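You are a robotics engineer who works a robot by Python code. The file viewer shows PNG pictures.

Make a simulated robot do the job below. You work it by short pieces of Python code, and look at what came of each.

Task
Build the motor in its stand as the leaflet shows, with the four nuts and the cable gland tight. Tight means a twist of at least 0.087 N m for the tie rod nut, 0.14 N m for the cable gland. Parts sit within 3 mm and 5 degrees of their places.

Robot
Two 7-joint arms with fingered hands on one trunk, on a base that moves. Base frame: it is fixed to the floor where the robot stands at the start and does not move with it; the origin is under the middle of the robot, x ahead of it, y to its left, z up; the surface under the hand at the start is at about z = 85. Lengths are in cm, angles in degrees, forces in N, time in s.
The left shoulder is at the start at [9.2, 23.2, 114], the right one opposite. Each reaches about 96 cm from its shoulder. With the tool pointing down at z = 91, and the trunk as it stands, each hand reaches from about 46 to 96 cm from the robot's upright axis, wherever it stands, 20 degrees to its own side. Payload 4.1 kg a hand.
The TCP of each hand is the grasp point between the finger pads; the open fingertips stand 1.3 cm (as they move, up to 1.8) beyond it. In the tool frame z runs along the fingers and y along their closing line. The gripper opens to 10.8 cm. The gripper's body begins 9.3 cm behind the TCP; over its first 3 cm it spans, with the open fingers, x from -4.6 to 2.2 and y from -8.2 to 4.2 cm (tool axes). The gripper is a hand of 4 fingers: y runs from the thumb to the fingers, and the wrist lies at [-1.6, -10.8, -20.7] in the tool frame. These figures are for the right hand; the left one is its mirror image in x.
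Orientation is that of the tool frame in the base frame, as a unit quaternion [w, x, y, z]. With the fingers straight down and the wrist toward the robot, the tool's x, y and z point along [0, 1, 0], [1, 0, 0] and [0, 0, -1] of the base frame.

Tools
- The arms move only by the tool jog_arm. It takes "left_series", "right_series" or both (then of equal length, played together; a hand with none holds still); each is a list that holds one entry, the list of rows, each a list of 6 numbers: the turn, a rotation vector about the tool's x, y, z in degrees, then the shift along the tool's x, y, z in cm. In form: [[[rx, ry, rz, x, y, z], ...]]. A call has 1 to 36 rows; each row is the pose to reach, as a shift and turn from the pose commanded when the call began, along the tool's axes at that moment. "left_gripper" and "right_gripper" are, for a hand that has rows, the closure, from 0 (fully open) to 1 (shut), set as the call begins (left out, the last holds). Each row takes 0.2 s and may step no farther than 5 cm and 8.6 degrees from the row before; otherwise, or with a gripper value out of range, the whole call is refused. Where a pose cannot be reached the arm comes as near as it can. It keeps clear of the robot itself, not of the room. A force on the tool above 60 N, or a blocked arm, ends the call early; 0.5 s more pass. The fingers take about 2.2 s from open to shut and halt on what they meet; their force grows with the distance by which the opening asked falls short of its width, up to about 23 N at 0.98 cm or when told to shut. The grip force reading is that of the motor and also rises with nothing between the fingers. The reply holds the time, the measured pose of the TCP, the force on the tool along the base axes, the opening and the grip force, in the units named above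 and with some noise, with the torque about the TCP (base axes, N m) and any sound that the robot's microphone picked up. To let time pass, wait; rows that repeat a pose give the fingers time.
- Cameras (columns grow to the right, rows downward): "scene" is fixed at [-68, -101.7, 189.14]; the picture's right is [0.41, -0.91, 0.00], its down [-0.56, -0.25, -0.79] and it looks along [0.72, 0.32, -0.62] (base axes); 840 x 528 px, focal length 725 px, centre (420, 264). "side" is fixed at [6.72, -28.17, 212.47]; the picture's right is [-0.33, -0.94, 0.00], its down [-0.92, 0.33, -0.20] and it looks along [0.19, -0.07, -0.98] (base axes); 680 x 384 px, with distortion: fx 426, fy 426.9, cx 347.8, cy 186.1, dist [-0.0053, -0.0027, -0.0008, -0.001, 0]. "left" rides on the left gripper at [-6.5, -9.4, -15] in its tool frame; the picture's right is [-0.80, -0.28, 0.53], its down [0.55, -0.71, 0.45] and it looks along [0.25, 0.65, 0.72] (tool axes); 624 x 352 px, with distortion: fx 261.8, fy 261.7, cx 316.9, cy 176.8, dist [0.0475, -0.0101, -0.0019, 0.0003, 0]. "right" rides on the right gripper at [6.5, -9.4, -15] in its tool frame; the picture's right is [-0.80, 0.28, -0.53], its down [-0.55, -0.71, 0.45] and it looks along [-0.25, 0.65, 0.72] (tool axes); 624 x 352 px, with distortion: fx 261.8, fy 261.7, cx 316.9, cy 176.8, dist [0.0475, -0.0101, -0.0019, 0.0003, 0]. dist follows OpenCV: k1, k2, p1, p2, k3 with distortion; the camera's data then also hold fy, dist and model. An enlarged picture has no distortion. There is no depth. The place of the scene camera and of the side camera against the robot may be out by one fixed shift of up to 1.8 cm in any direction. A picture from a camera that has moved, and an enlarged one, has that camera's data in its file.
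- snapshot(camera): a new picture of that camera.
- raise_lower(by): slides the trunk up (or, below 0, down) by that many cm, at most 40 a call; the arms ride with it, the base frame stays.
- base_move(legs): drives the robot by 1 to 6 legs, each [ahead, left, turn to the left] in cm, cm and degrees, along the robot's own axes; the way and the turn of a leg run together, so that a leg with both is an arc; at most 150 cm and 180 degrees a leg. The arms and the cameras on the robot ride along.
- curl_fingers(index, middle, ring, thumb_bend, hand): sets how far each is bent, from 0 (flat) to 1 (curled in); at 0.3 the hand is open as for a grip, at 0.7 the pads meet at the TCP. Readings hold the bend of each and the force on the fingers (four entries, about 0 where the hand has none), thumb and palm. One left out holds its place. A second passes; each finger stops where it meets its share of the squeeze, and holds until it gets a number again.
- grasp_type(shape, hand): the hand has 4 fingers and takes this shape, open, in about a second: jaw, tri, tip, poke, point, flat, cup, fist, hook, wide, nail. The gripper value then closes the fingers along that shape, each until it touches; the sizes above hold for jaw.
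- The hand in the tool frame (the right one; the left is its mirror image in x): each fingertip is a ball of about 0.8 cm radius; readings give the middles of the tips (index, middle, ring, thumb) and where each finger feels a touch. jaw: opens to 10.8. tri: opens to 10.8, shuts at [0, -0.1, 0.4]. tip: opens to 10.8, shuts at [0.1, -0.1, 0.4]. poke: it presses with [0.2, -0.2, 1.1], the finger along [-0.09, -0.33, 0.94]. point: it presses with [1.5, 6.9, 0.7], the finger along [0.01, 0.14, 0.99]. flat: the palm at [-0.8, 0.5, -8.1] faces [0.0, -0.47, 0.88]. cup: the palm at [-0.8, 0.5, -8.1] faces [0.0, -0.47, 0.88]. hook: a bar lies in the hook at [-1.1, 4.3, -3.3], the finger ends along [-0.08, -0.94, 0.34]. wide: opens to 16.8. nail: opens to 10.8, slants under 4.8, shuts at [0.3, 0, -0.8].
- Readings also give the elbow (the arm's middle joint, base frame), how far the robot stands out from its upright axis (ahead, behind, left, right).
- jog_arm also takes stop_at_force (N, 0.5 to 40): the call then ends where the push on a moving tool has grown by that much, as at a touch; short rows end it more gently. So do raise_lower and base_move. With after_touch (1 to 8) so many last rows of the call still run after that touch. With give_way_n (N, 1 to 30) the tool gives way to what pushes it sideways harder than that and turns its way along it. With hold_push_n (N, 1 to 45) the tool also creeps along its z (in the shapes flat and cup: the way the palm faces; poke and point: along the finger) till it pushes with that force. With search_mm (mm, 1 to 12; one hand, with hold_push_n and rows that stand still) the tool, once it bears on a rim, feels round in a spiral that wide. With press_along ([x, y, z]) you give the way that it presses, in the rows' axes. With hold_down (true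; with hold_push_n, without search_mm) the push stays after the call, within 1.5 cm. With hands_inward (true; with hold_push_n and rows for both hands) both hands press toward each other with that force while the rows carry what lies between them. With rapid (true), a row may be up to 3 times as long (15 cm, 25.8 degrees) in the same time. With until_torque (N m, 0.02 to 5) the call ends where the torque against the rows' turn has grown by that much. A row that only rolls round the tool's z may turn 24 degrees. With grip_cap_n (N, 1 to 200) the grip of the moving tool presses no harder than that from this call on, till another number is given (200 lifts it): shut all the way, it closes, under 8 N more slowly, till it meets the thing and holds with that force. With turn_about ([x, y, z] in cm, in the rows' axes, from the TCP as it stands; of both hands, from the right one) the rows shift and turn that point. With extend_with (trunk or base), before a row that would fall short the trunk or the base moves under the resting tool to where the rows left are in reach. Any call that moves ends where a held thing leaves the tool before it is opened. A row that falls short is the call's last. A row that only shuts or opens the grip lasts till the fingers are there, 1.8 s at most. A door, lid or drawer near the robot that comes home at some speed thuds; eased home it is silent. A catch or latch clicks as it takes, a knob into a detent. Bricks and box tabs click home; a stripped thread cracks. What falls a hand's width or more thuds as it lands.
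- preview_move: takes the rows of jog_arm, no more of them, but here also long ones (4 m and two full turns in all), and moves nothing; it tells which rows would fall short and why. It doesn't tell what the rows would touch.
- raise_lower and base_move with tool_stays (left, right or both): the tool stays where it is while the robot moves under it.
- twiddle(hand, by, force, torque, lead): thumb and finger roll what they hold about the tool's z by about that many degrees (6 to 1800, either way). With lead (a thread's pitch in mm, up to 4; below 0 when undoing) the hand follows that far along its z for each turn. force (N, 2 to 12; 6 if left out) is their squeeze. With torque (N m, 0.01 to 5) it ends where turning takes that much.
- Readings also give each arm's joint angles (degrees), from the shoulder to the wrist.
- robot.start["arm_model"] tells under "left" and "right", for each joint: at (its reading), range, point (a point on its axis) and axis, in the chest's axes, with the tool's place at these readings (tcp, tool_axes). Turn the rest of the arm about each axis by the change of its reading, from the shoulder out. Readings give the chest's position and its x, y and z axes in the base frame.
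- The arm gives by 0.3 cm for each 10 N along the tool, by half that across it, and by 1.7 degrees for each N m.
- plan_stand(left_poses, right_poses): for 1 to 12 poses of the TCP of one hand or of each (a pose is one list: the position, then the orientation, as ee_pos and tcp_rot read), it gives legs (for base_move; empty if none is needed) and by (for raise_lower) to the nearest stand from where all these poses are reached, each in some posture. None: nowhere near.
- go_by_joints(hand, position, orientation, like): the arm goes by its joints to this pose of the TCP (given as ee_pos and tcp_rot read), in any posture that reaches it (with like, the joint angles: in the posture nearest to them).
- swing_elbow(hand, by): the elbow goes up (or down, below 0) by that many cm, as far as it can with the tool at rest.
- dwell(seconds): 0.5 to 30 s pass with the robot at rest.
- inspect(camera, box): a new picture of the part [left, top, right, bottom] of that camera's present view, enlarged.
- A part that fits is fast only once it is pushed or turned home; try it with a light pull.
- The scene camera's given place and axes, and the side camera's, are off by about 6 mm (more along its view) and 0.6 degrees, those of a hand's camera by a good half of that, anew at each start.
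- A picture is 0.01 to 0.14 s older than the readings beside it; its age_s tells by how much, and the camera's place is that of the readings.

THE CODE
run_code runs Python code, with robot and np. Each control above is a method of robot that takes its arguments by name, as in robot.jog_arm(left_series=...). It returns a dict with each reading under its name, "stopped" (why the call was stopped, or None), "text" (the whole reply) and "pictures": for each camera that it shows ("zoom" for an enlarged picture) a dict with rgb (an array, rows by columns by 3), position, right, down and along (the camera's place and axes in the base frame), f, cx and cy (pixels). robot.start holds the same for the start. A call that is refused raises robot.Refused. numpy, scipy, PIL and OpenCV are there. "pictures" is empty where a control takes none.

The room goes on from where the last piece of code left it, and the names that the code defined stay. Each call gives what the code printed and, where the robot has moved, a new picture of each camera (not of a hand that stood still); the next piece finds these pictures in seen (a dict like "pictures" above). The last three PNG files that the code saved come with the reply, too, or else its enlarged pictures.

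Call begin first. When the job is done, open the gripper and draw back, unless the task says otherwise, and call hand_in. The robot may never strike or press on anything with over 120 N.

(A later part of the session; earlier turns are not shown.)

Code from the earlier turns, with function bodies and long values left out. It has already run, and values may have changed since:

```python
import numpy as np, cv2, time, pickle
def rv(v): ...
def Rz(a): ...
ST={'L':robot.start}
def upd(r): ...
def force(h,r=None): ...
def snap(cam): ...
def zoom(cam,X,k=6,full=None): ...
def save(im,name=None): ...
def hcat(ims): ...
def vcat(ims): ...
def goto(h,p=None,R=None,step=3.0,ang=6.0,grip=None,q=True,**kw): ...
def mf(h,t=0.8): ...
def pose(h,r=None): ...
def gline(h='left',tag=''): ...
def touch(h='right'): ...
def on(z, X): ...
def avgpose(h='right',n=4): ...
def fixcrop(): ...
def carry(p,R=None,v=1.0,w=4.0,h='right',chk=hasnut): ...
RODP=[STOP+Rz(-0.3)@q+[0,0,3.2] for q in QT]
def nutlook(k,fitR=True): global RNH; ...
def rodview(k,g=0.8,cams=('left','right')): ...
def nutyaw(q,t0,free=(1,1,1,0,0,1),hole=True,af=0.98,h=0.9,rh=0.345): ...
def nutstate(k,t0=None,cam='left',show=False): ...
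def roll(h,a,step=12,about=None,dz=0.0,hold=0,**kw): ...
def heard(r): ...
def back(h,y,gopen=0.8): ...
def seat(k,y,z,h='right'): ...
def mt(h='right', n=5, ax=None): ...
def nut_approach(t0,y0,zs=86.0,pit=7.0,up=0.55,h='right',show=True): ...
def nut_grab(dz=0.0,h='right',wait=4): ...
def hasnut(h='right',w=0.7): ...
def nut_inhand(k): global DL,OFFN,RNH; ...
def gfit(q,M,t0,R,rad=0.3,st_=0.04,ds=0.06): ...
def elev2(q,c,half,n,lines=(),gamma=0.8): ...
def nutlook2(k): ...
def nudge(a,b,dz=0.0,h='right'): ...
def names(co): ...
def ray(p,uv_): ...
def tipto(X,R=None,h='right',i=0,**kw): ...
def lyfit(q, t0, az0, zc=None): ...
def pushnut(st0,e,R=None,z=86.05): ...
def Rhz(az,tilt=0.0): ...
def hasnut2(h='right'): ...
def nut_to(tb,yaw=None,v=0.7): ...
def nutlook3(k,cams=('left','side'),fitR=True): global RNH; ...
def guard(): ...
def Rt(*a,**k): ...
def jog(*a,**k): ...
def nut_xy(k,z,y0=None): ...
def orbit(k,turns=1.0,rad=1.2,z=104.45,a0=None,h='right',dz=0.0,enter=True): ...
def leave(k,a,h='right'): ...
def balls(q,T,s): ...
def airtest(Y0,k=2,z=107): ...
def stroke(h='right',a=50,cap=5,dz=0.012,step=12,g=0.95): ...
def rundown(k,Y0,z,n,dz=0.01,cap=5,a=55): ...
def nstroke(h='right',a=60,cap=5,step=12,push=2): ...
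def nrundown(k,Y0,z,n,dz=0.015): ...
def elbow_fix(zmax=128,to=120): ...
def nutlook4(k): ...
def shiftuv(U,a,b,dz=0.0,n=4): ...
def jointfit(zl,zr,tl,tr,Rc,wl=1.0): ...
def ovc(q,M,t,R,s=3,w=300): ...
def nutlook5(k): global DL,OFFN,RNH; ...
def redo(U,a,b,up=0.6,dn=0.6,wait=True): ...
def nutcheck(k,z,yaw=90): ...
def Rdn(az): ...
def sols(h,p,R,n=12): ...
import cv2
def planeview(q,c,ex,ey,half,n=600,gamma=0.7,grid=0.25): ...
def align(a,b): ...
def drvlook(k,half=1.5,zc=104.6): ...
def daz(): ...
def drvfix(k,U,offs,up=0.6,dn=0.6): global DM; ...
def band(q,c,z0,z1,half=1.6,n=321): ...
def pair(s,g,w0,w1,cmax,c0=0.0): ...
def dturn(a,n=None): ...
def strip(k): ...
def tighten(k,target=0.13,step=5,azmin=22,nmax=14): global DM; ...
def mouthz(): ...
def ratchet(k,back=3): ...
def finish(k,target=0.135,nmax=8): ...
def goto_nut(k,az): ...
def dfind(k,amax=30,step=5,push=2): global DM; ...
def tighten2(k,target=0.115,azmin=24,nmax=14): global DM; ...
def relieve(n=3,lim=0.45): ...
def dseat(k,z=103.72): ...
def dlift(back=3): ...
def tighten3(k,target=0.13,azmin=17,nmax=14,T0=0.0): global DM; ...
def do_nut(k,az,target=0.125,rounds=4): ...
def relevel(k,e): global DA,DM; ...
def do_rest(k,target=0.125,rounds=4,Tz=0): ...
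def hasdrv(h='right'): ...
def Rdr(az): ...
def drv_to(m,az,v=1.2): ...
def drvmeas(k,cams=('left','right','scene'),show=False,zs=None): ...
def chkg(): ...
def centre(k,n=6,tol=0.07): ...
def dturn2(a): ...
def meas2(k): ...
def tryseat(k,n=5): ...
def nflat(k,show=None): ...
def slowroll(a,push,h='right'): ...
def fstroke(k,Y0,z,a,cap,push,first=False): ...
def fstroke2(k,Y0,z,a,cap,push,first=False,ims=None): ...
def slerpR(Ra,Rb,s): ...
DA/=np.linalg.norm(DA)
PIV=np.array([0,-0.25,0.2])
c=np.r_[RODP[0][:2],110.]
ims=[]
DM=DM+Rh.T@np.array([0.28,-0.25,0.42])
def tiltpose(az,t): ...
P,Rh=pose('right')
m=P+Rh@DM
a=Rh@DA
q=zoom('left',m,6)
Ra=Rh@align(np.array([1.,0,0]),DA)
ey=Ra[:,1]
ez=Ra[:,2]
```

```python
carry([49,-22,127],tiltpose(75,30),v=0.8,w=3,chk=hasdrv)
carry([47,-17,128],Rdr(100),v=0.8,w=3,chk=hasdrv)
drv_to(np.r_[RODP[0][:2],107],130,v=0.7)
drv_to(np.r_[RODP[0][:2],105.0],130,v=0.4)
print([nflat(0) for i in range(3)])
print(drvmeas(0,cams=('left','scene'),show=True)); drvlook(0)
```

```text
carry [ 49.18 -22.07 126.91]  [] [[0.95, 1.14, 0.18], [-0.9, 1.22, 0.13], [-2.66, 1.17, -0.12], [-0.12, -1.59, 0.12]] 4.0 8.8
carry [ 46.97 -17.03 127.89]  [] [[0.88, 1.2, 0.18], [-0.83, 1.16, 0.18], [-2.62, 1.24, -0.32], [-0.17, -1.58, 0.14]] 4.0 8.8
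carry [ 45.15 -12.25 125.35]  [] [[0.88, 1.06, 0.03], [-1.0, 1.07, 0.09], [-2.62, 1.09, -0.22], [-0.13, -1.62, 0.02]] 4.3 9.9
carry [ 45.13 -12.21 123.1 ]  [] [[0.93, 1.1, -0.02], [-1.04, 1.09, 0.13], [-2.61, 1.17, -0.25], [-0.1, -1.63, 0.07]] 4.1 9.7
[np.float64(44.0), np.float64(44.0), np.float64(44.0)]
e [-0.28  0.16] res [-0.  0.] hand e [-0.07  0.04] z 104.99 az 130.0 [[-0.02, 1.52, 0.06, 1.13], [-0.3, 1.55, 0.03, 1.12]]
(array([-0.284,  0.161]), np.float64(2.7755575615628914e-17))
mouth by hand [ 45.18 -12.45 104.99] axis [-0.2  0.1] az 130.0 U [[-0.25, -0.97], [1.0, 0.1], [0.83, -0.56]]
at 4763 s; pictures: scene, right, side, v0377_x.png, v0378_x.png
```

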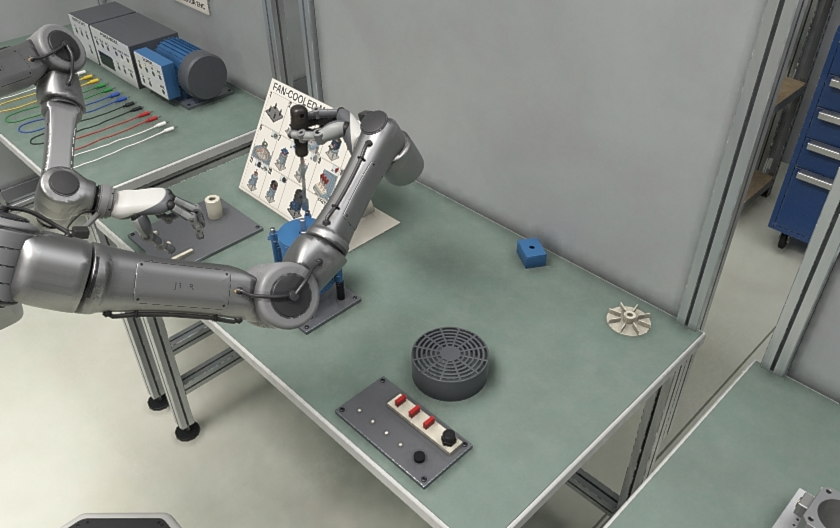

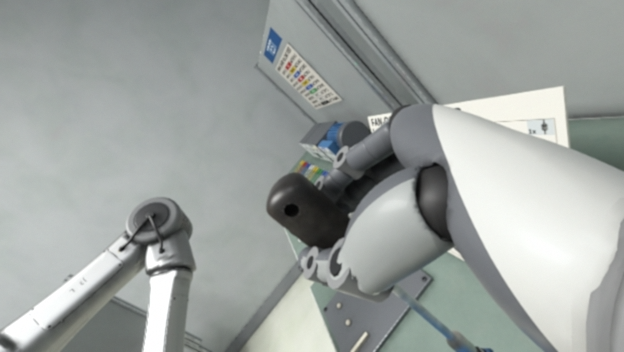

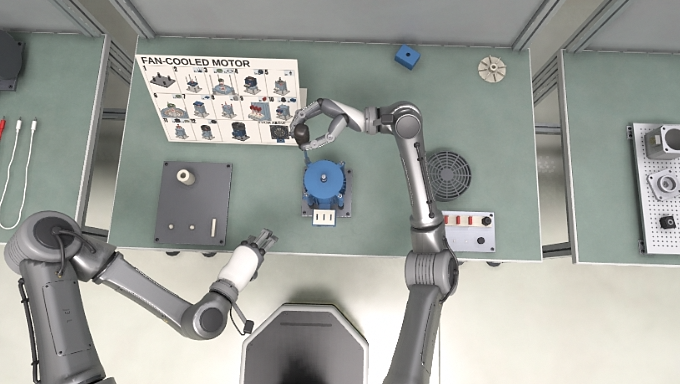

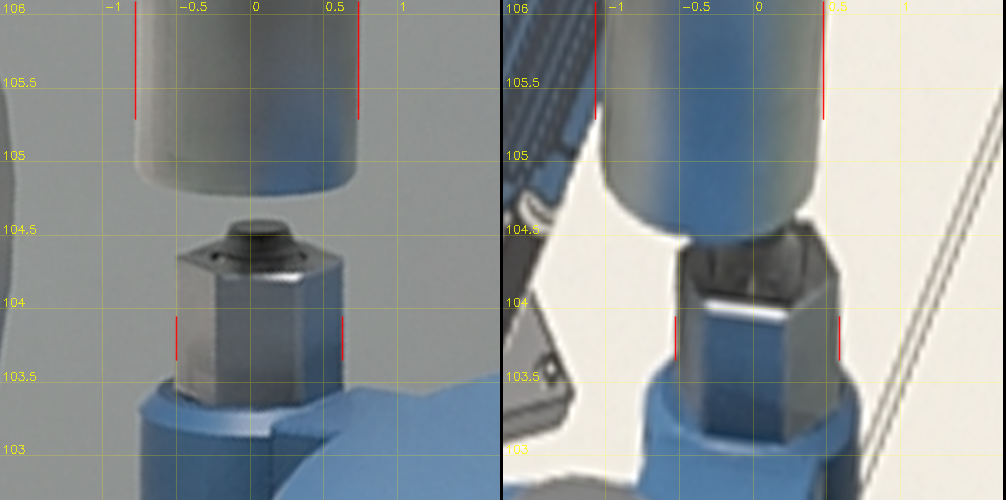

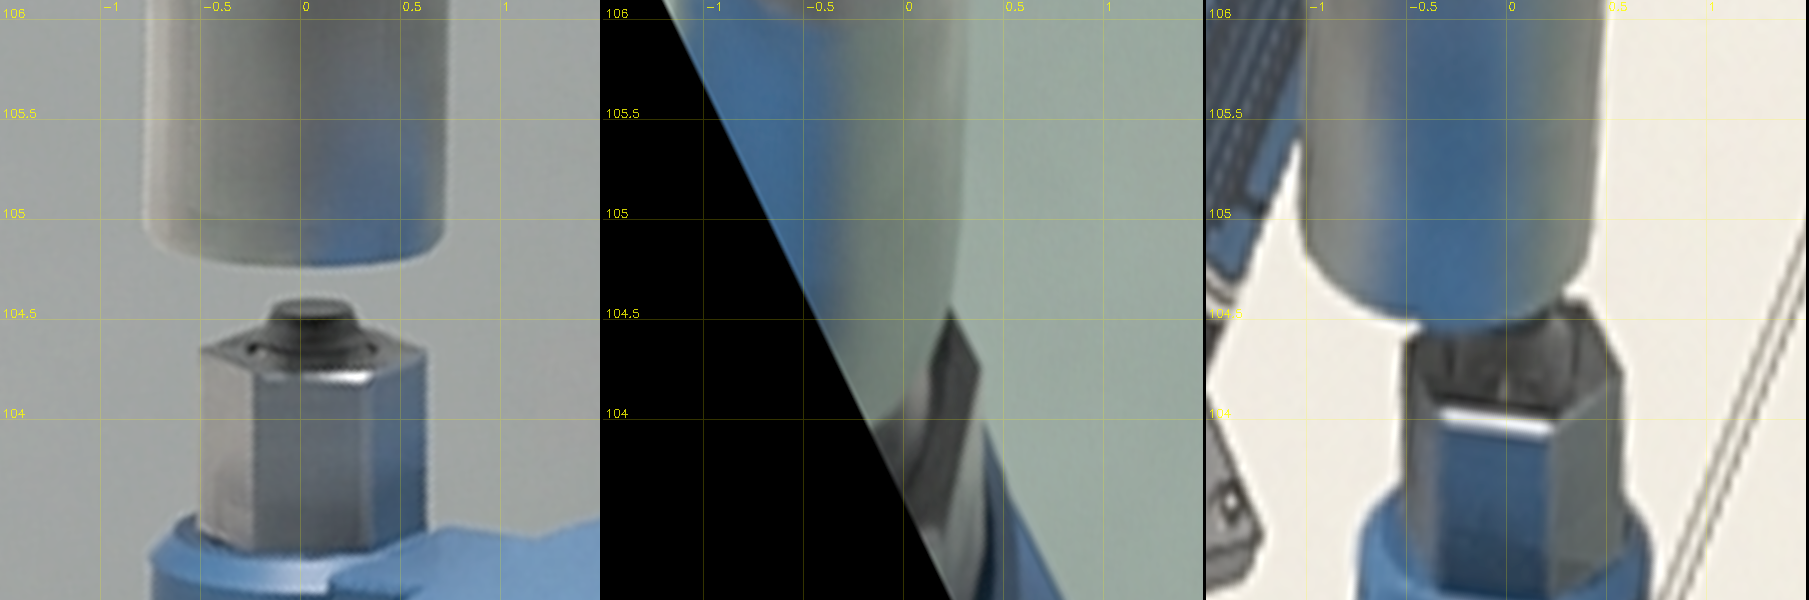

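```python
def shank(show=True):
    P,Rh=pose('right'); m=P+Rh@DM; c=np.r_[m[:2],m[2]+6]; U=[];sl=[]; ims=[]
    for cam in ('left','scene'):
        q=zoom(cam,c,2.5 if cam!='scene' else 6); o=[]
        for z0 in (m[2]+3.5,m[2]+10.5):
            s,g,u=band(q,np.r_[m[:2],z0],z0-0.4,z0+0.4); a=pair(s,g,0.6,0.8,1.2); o.append(a[0]); print(cam,np.round(a,2))
        U.append(u[:2]); sl.append((o[1]-o[0])/7); ims.append(elev2(q,c,8,640)[0])
    t=np.linalg.solve(np.array(U),np.array(sl)); print('lean deg',np.round(np.degrees(t),2))
    if show: save(hcat(ims))
    return t
t=shank(); print(gline('right'), ST['L']['right_gripper_width'], ST['L']['right_fingertips'])
```

```text
left [0.05 0.69 9.69]
left [ 0.18  0.69 13.74]
scene [-0.07  0.74 17.39]
scene [ 0.34  0.8  15.4 ]
lean deg [ 2.82 -1.83]
 Ftool [-0.8 -0.1  0.5] [4.1, 3.1, 1.5, 0.0, 9.7, 0.1] [[0.81, 1.53, 0.44], [-1.01, 1.61, 0.42], [-0.1, -2.08, 0.18]] g 12.4 
None 2.24 [[0.81, 1.53, 0.44], [-1.01, 1.61, 0.42], [-2.76, 1.51, 0.03], [-0.1, -2.08, 0.18]]
at 4763 s; pictures: v0379_x.png
```

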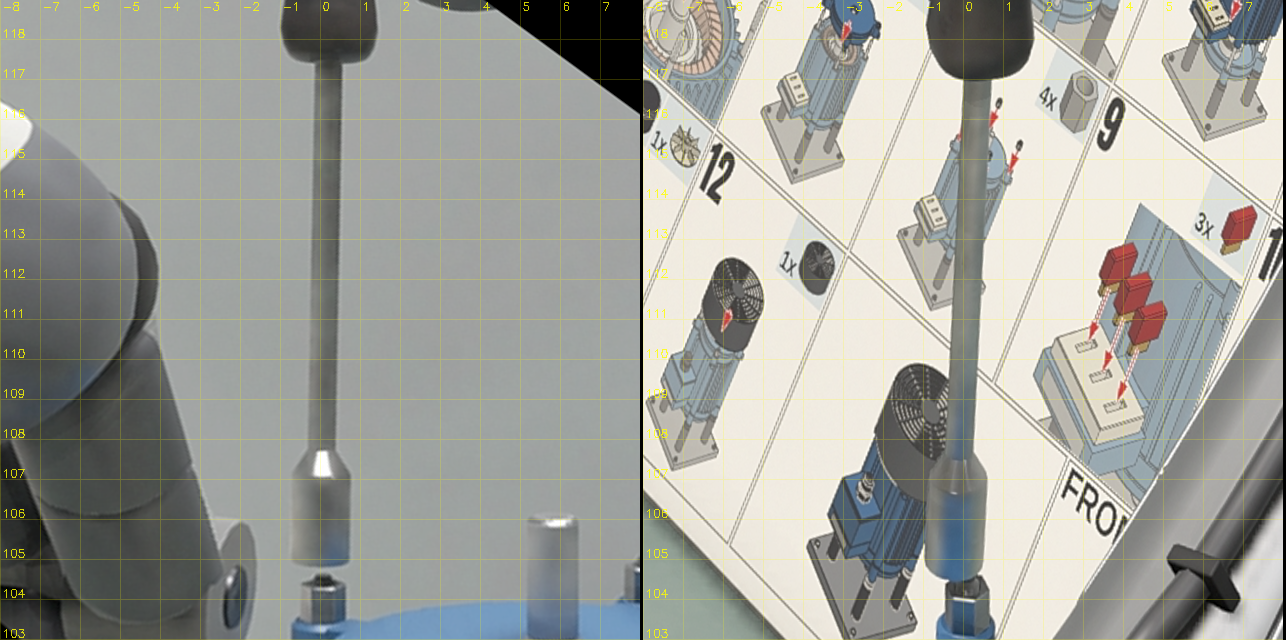

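```python
P,Rh=avgpose('right',2)
a=Rh@DA+np.array([0.04,-0.027,0]); DA=Rh.T@(a/np.linalg.norm(a))
m=P+Rh@DM; DM=DM+Rh.T@np.r_[RODP[0][:2]+[-0.28,0.16]-m[:2],-0.05]; print(DA,DM,DM+18*DA)
drv_to(np.r_[RODP[0][:2],105.0],129.5,v=0.3)
mf('right',0.5)
t=shank(False)
print(centre(0,n=4,tol=0.05)); print(drvmeas(0,cams=('left','scene'),show=True))
```

```text
[ 0.987  0.049 -0.155] [-18.012  -0.895   2.157] [-0.252 -0.016 -0.637]
carry [ 44.95 -11.98 123.15]  [] [[0.93, 1.18, -0.07], [-1.04, 1.15, 0.23], [-2.6, 1.06, -0.13], [-0.07, -1.61, 0.1]] 4.2 9.9
left [0.07 0.69 8.35]
left [ 0.12  0.69 12.51]
scene [-0.1   0.69 15.97]
scene [ 0.    0.71 25.62]
lean deg [ 0.68 -0.6 ]
e [-0.18  0.15] res [0. 0.] hand e [0.01 0.08] z 104.98 az 129.2 [[-0.04, 1.51, 0.06, 1.13], [-0.2, 1.48, 0.03, 1.12]]
Traceback (most recent call last):
  File "code452", line 7, in <module>
    print(centre(0,n=4,tol=0.05)); print(drvmeas(0,cams=('left','scene'),show=True))
          ~~~~~~^^^^^^^^^^^^^^^^
  File "code431", line 5, in centre
    chkg(); e,res=drvmeas(k,cams=('left','scene'))
    ~~~~^^
  File "code431", line 2, in chkg
    if not hasdrv(): raise RuntimeError('grip changed %s %s'%(touch('right'),ST['L']['right_finger forces']))
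                     ^^^^^^^^^^^^^^^^^^^^^^^^^^^^^^^^^^^^^^^^^^^^^^^^^^^^^^^^^^^^^^^^^^^^^^^^^^^^^^^^^^^^^^^^
RuntimeError: grip changed [[0.93, 1.22, -0.22], [-0.91, 0.93, 0.11], [-2.6, 0.95, -0.21], [-0.16, -1.67, -0.08]] [3.8, 3.1, 1.7, 0.1, 9.0, 0.1]
at 4767 s; pictures: scene, right, side, 7722_zoom.png, 7724_zoom.png, 7726_zoom.png
```

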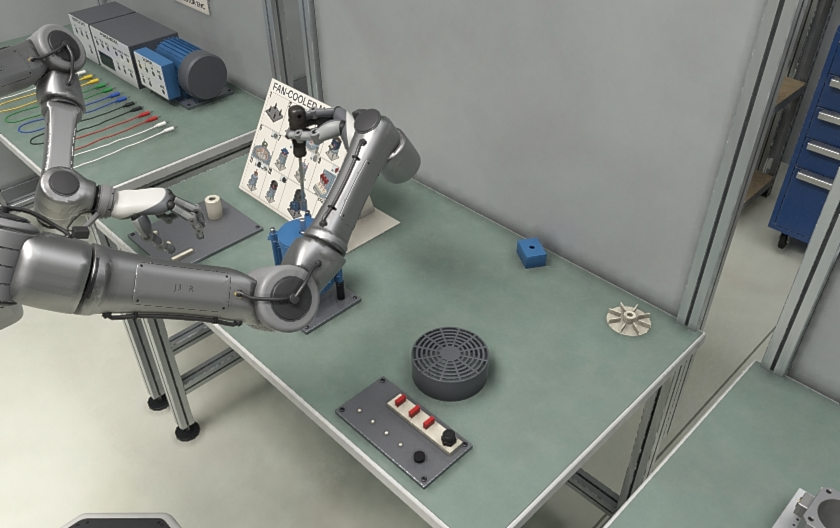

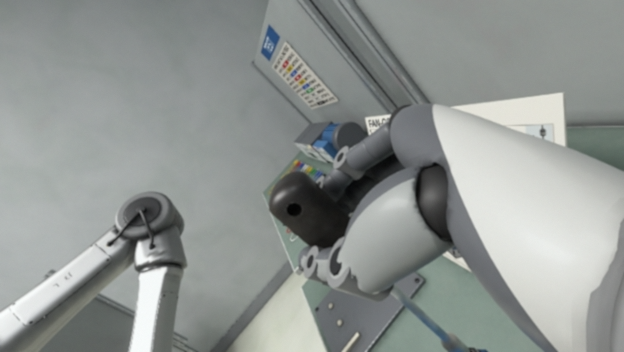

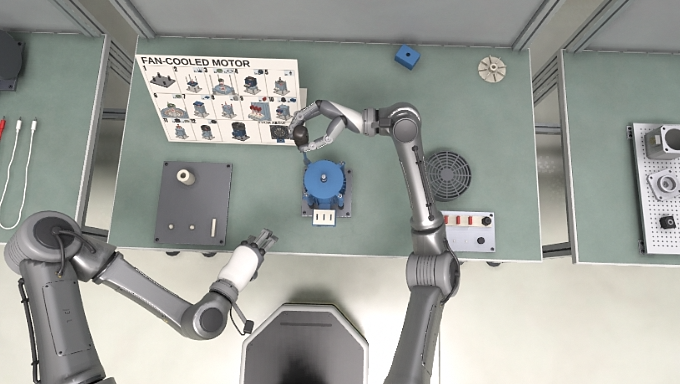

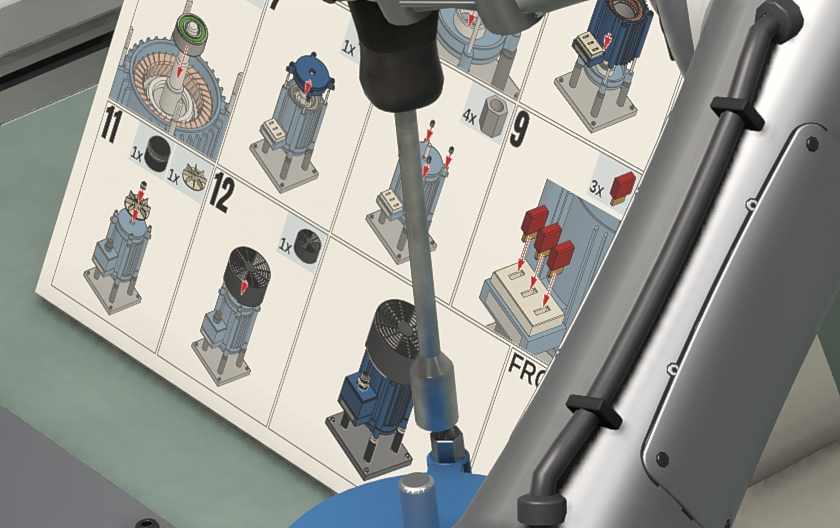

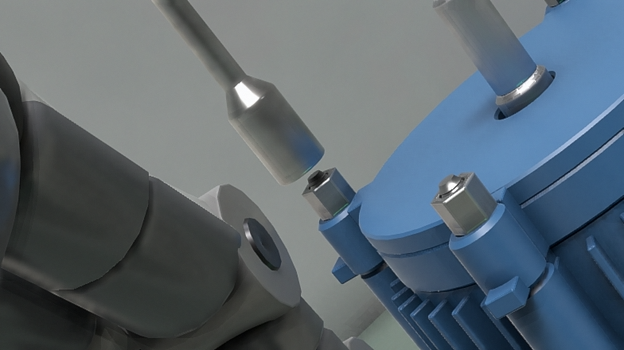

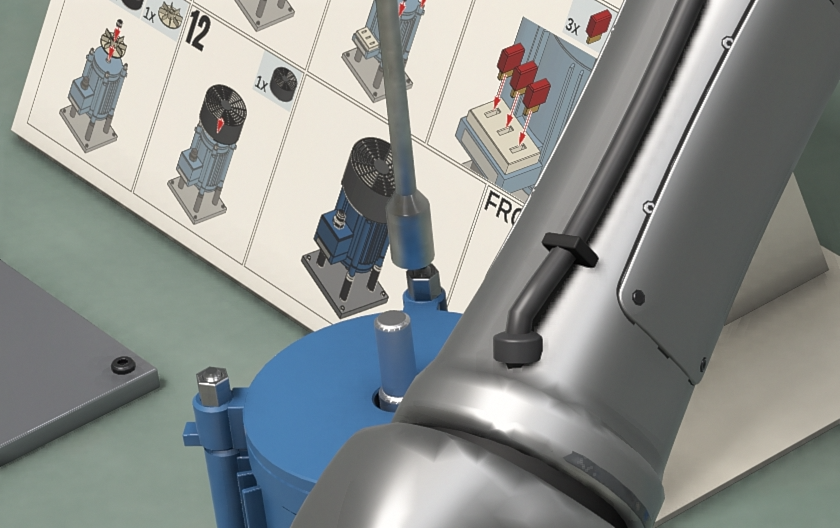

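```python
t=shank(False)
print(drvmeas(0,cams=('left','scene'),show=True)); print(touch('right'),ST['L']['right_fingertips'],ST['L']['right_gripper_width'],ST['L']['right_bend'])
```

```text
left [0.02 0.7  8.61]
left [ 0.13  0.7  12.43]
scene [-0.33  0.8   8.48]
scene [-0.1   0.71 26.01]
lean deg [ 1.36 -1.28]
e [-0.51  0.33] res [0. 0.] hand e [0.03 0.09] z 104.95 az 129.3 [[-0.12, 1.52, 0.08, 1.13], [-0.58, 1.51, 0.03, 1.12]]
(array([-0.506,  0.332]), np.float64(1.1102230246251565e-16))
[[0.93, 1.22, -0.22], [-0.91, 0.93, 0.11], [-2.6, 0.95, -0.21], [-0.16, -1.67, -0.08]] [[0.81, 1.53, 0.44], [-1.01, 1.61, 0.42], [-2.76, 1.51, 0.03], [-0.07, -2.17, 0.29]] 2.15 [0.65, 0.64, 0.65, 0.6]
at 4767 s; pictures: v0380_x.png
```

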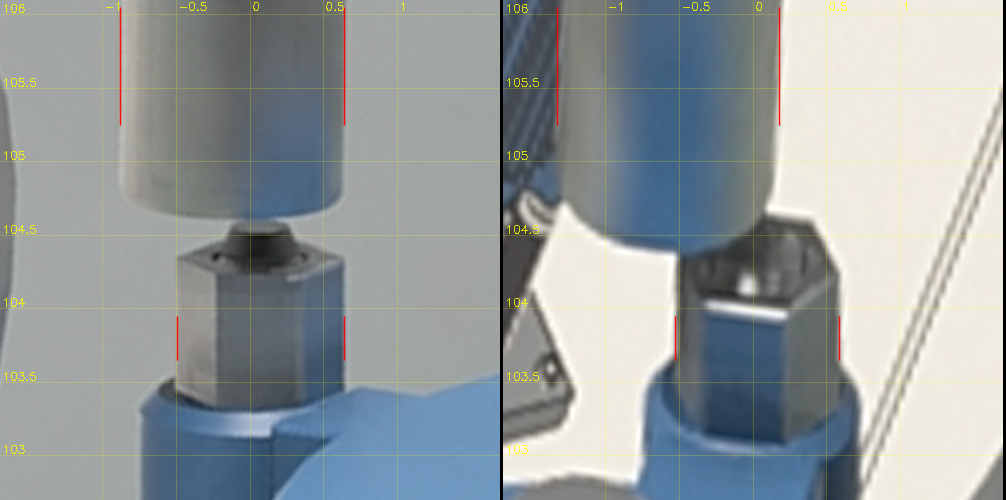

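```python
P,Rh=pose('right'); d=np.array([0.60,-0.39,0.])
rows=[np.r_[0,0,0,Rh.T@(d*s+[0,0,z])] for s,z in ((0.6,0.05),(1,0.05),(1,-0.05),(1,-0.3),(1,-0.5))]
r=jog('right',rows,ok=True,grip_cap_n=5)
print(r['clock'],touch('right'),r['right_finger forces'],r['right_gripper_width'],force('right'),heard(r))
print(drvmeas(0,cams=('left','scene'),show=True)); t=shank(True)
```

```text
4768.3 [[0.93, 1.22, -0.22], [-0.91, 0.93, 0.11], [-2.6, 0.95, -0.21], [-0.16, -1.67, -0.08]] [0.0, 0.0, 0.1, 0.0, 0.1, 0.1] 1.86 [ 0.108 -0.28   2.5  ] []
e [-0.78 -0.11] res [-0.  0.] hand e [ 0.63 -0.32] z 104.45 az 129.2 [[0.38, 1.48, 0.08, 1.13], [-0.56, 1.41, 0.03, 1.12]]
(array([-0.784, -0.113]), np.float64(1.1102230246251565e-16))
left [0.68 0.67 5.47]
left [1.18 0.79 0.36]
scene [-0.21  0.8  10.48]
scene [-0.73  0.78 10.92]
lean deg [-6.84 -2.44]
at 4769 s; pictures: scene, right, side, v0381_x.png, v0382_x.png
```

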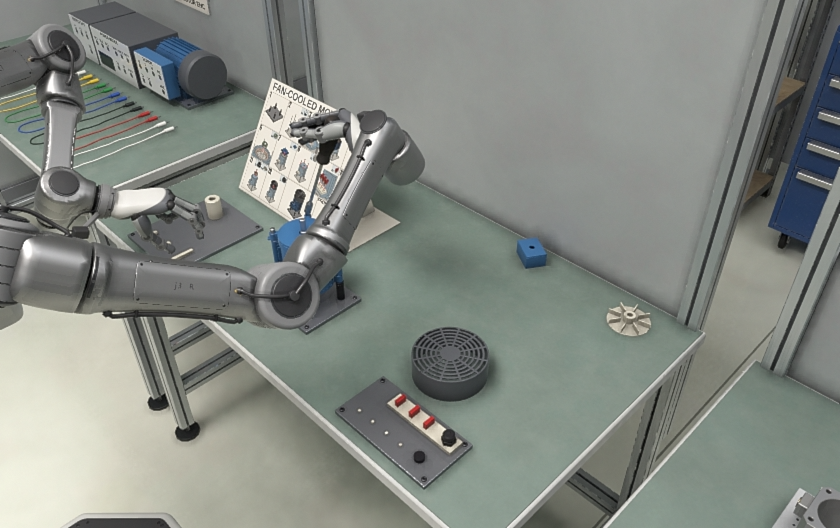

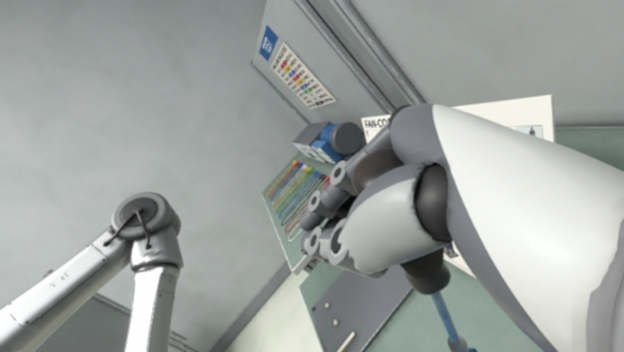

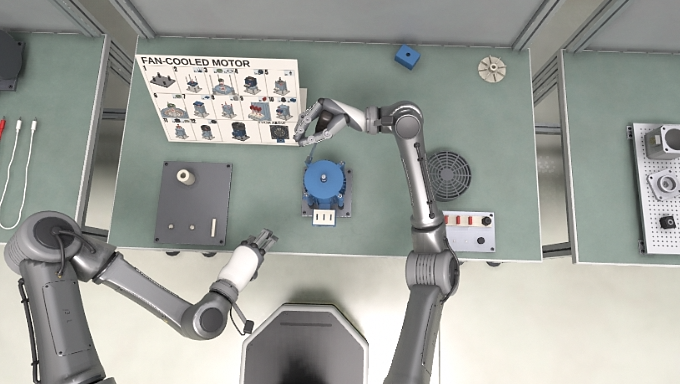

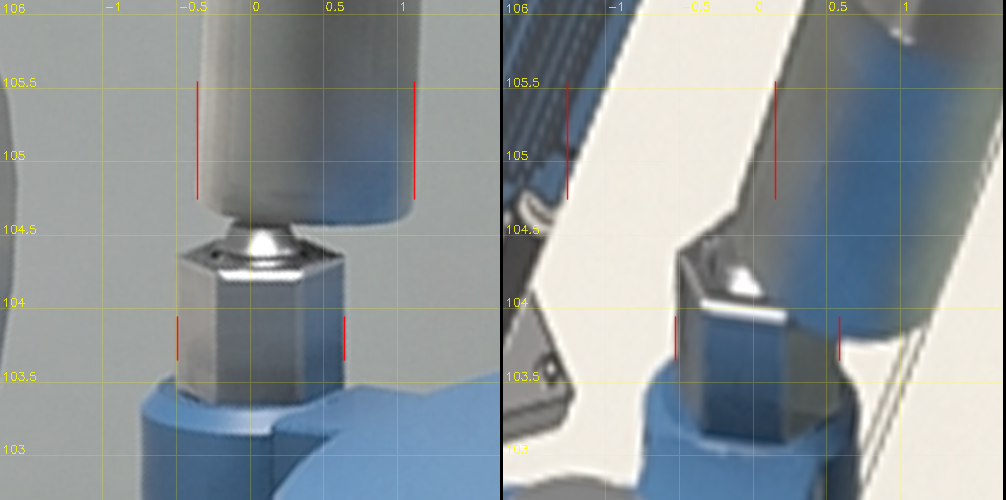

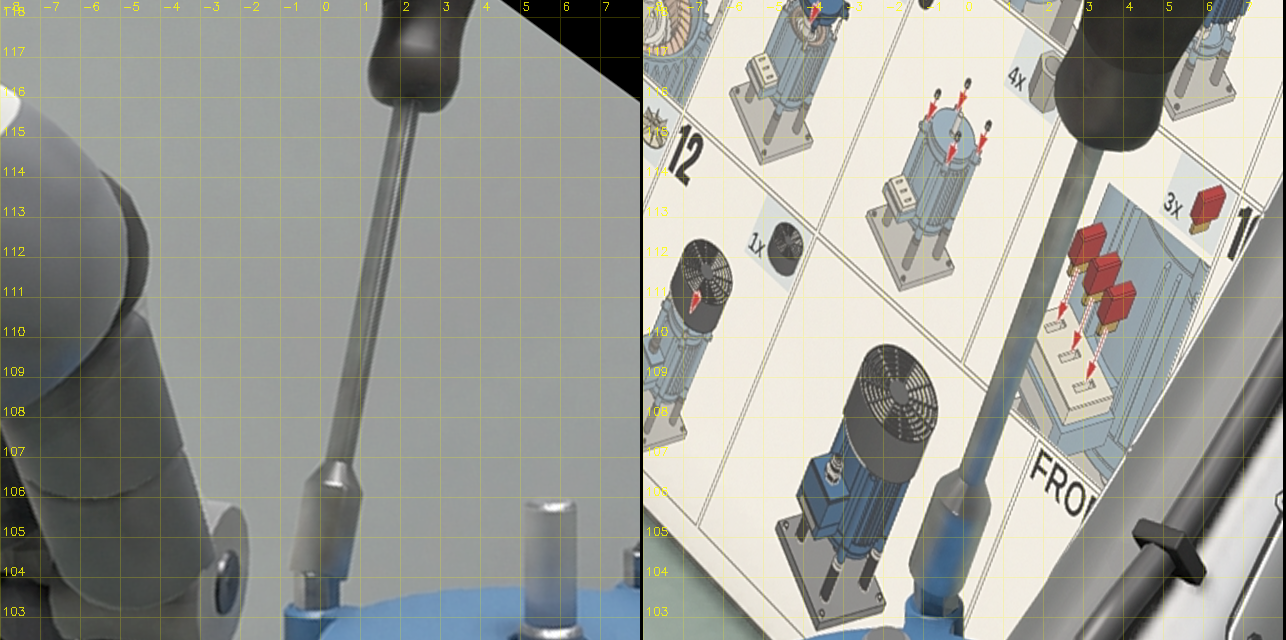

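```python
r=robot.dwell(seconds=1.0); upd(r)
print(r['text'])
c=np.r_[RODP[0][:2],104.5]; ims=[]
for cam in ('left','scene','right'):
    q=zoom(cam,c,6); ims.append(elev2(q,c,2,600)[0])
save(hcat(ims))
c=np.array([47,-15,116.]); ims=[]
for cam in ('left','scene'):
    q=zoom(cam,c,1.6 if cam=='left' else 4); ims.append(elev2(q,c,14,840)[0])
save(hcat(ims))
q=zoom('side',np.array([47,-15,123.]),6); save(q['rgb'])
```

```text
clock: 4770.2
left_ee_pos: [19.55, -10.65, 104.08]
left_tcp_rot: [0.2, 0.906, 0.365, 0.082]
left_wrist_force: [-0.2, 0.4, 0.0]
left_mean force: [-0.31, 0.14, 0.01]
left_torque: [-0.03, 0.01, 0.01]
left_gripper_width: 4.67
left_grip_force: 0.1
left_shape: tri
left_bend: [0.52, 0.52, 0.95, 0.54]
left_finger forces: [0.1, 0.0, 0.1, 0.0, 0.0, 0.0]
left_fingertips: [[-1.05, 3.27, 0.33], [0.88, 3.2, 0.4], [2.67, -0.72, -6.01], [0.26, -3.29, 0.38]]
left_joint angles: [78.5, 44.9, -126.1, 141.9, -20.8, -86.2, 121.2]
left_elbow: [30.17, 24.33, 131.76]
right_ee_pos: [38.11, -27.86, 122.57]
right_tcp_rot: [-0.519, 0.429, 0.625, 0.395]
right_wrist_force: [-0.1, -0.4, 0.5]
right_mean force: [0.36, -0.07, -0.06]
right_torque: [0.01, 0.03, 0.02]
right_gripper_width: 0.0
right_grip_force: 5.0
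right_shape: jaw
right_bend: [0.71, 0.71, 0.71, 0.71]
right_finger forces: [0.0, 0.0, 0.0, 0.1, 0.1, 0.3]
right_fingertips: [[0.9, 0.34, 0.4], [-0.93, 0.19, 0.32], [-2.7, 0.3, 0.0], [0.11, -0.73, 0.35]]
right_joint angles: [51.8, 26.7, -10.7, 71.9, 113.8, -78.4, 22.2]
right_elbow: [0.84, -45.92, 116.38]
trunk travel left (down, up): [-84.8, 9.2]
robot x, y, heading: [-24.19, 1.61, -20.9]
stands out: [78.7, 28.9, 48.9, 43.1]
chest position: [-23.78, 1.45, 134.01]
chest axes: [[0.9347, -0.3555, -0.0045], [0.3555, 0.9347, 0.0001], [0.0042, -0.0017, 1.0]]
at 4770 s; pictures: scene, side, v0383_x.png, v0384_x.png, v0385_x.png
```

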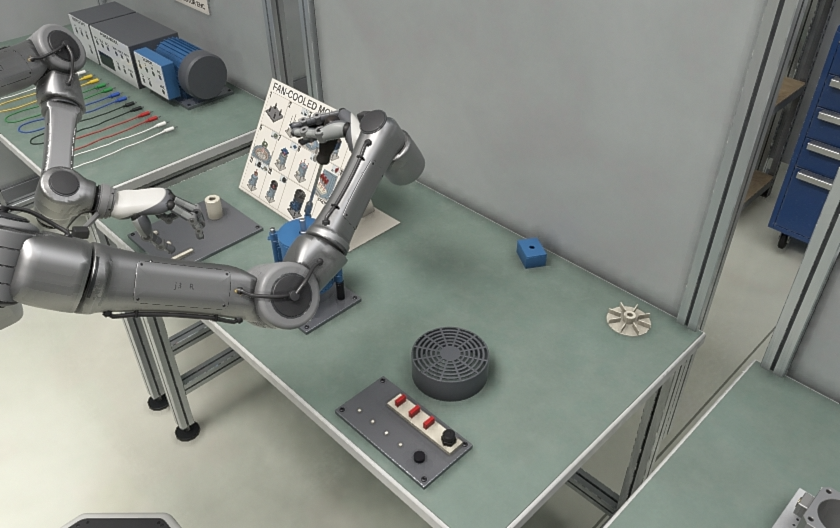

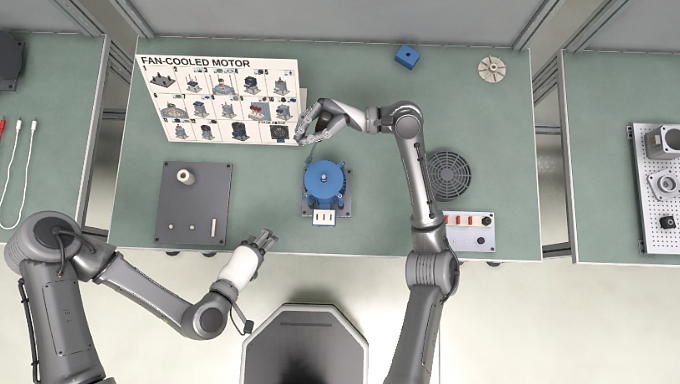

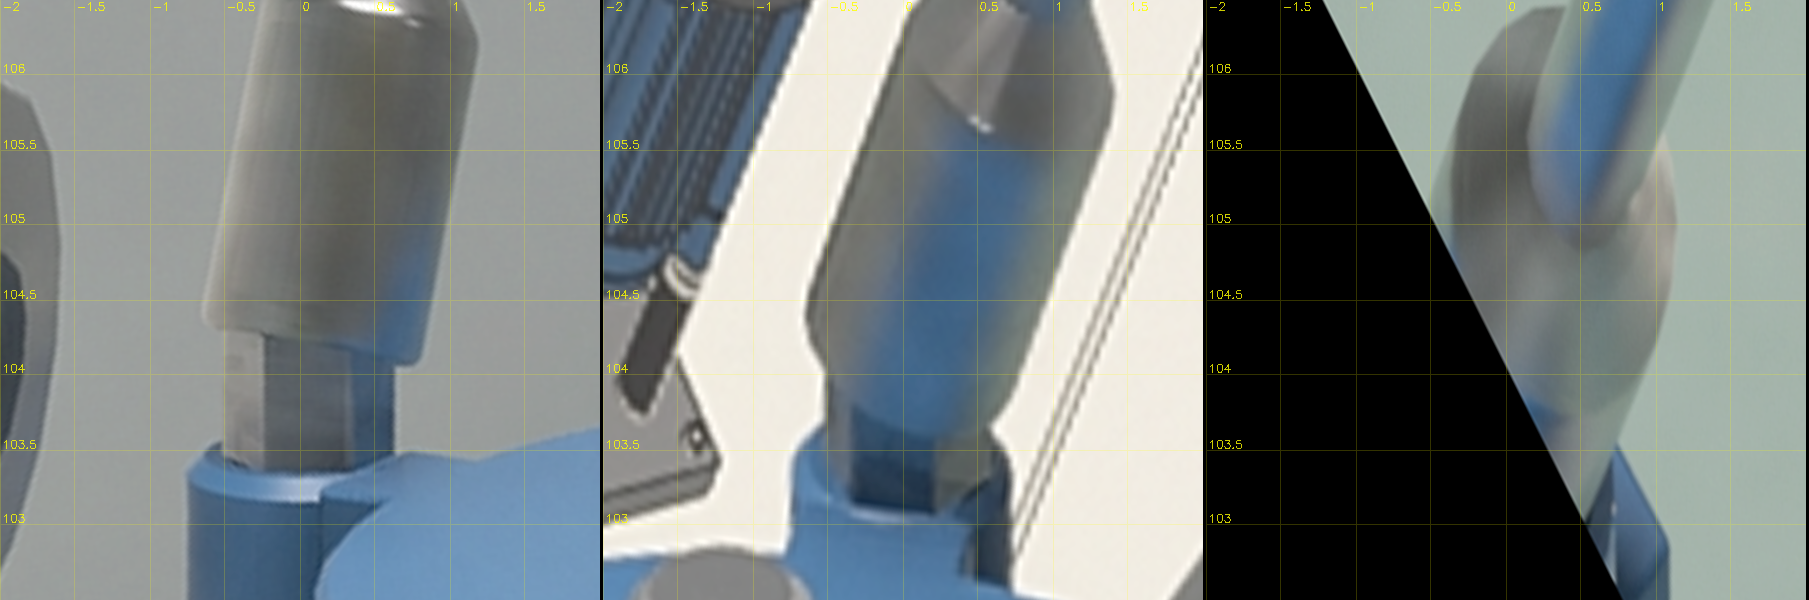

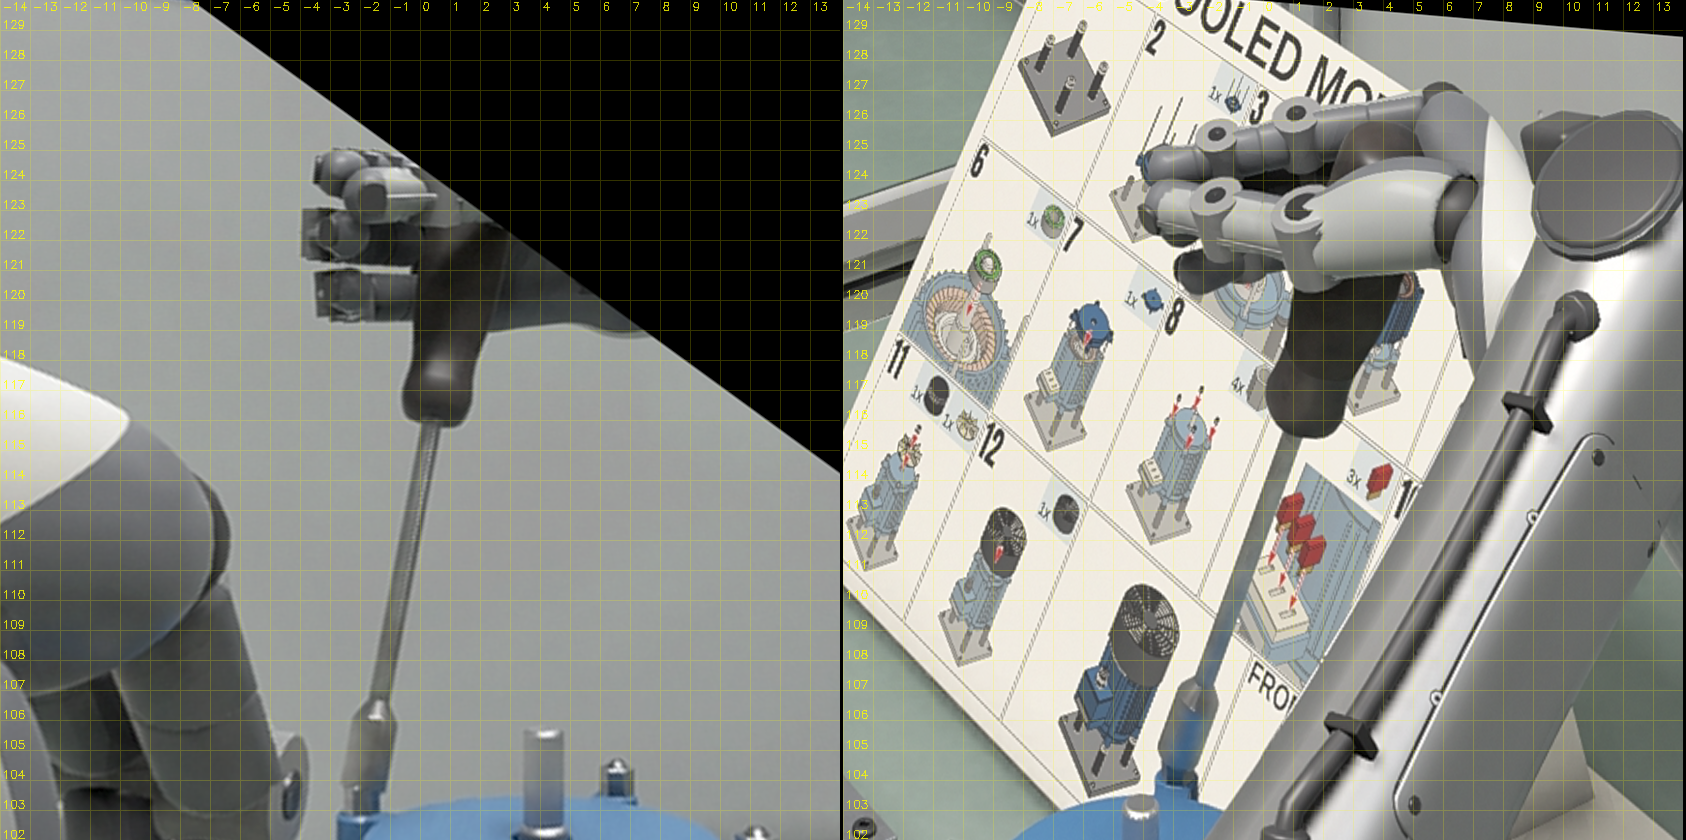

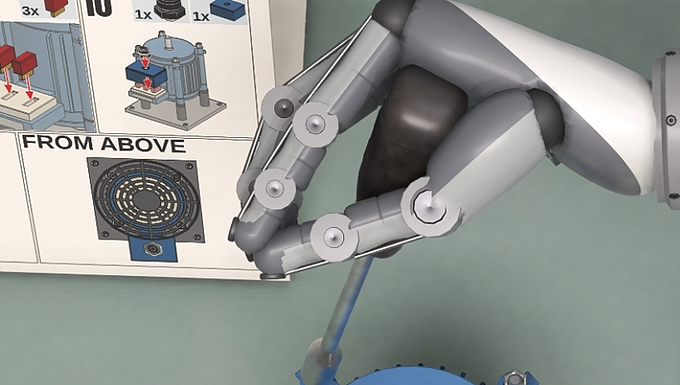

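```python
def axis2(pts):
    # pts: list of (q, [(uv of two points)]) -> line from two planes
    N=[];D=[]
    for q,Xs in pts:
        n=np.cross(Xs[0]-q['position'],Xs[1]-q['position']); n/=np.linalg.norm(n); N.append(n); D.append(n@q['position'])
    a=np.cross(N[0],N[1]); a/=np.linalg.norm(a); a*=np.sign(a[2]); return a
def elevpt(q,c,half,n,px,py):
    c=np.array(c,float); d=q['position']-c; d[2]=0; d/=np.linalg.norm(d); left=np.cross(d,[0,0,1.]); s=n/(2*half)
    return c-left*(px-(n-1)/2)/s+np.array([0,0,1.])*((n-1)/2-py)/s
c=np.array([47,-15,116.]); ql=snap('left'); qs=snap('scene')
a=axis2([(ql,[elevpt(ql,c,14,840,376,702),elevpt(ql,c,14,840,431,425)]),(qs,[elevpt(qs,c,14,840,1200-843,682),elevpt(qs,c,14,840,1293-843,437)])])
print(a,np.degrees(np.arccos(a[2])))
P,Rh=pose('right'); print(P,Rh)
m0=np.r_[RODP[0][:2],104.25]
for L in (14,16,18,20,22): print(L,np.round(m0+L*a,2),np.round(Rh.T@(m0+L*a-P),2))
print(Rh.T@a)
```

```text
[ 0.226 -0.264  0.938] 20.316168765129717
[ 45.563 -12.352 122.57 ] [[-0.132  0.769 -0.626]
 [ 0.084  0.638  0.766]
 [ 0.988  0.048 -0.149]]
14 [ 48.4  -16.18 117.38] [-5.83 -0.51 -3.94]
16 [ 48.86 -16.71 119.25] [-4.08 -0.41 -4.9 ]
18 [ 49.31 -17.24 121.13] [-2.33 -0.31 -5.87]
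20 [ 49.76 -17.77 123.01] [-0.58 -0.21 -6.84]
22 [ 50.21 -18.3  124.88] [ 1.17 -0.11 -7.8 ]
[ 0.874  0.05  -0.483]
at 4770 s; pictures: none, as the robot has not moved
```

```python
P0_,R0_=pose('right'); Rg=Rhz(129); hp=np.array([1.2,-0.1,-7.75]); h0=P0_+R0_@hp; h1=np.r_[RODP[0][:2],124.2]
def upr(s,v=0.4):
    R=slerpR(R0_,Rg,min(1,s*1.2)); h=h0+(h1-h0)*s; h[2]+=0.8*np.sin(np.pi*min(s,1))
    carry(h-R@hp,R,v=v,w=1.5,chk=None)
def look0():
    c=np.r_[RODP[0][:2],104.5]; ims=[]
    for cam in ('left','scene'):
        q=zoom(cam,c,6); ims.append(elev2(q,c,2,440)[0])
    c=np.r_[RODP[0][:2],115.]
    for cam in ('left','scene'):
        q=zoom(cam,c,1.6 if cam=='left' else 4); ims.append(elev2(q,c,13,440)[0])
    return hcat(ims)
upr(0.35); a_=look0(); upr(0.65); save(vcat([a_,look0()])); print(ST['L']['right_finger forces'],np.round(ST['L']['right_joint angles']))
```

```text
carry [ 45.56 -12.35 122.57] stopped in row 1 (right hand): the held thing left the tool; the commanded pose is now the measured one [] [[0.93, 1.22, -0.22], [-0.91, 0.93, 0.11], [-2.6, 0.95, -0.21], [-0.16, -1.67, -0.08]] 0.1 0.2
carry [ 42.23  -8.46 123.67]  [] [[0.93, 1.22, -0.22], [-0.91, 0.93, 0.11], [-2.6, 0.95, -0.21], [-0.16, -1.67, -0.08]] 0.0 0.1
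[0.0, 0.0, 0.0, 0.0, 0.1, 0.0] [ 47.  25. -12.  83. 114. -71.  32.]
at 4777 s; pictures: scene, right, side, v0386_x.png
```

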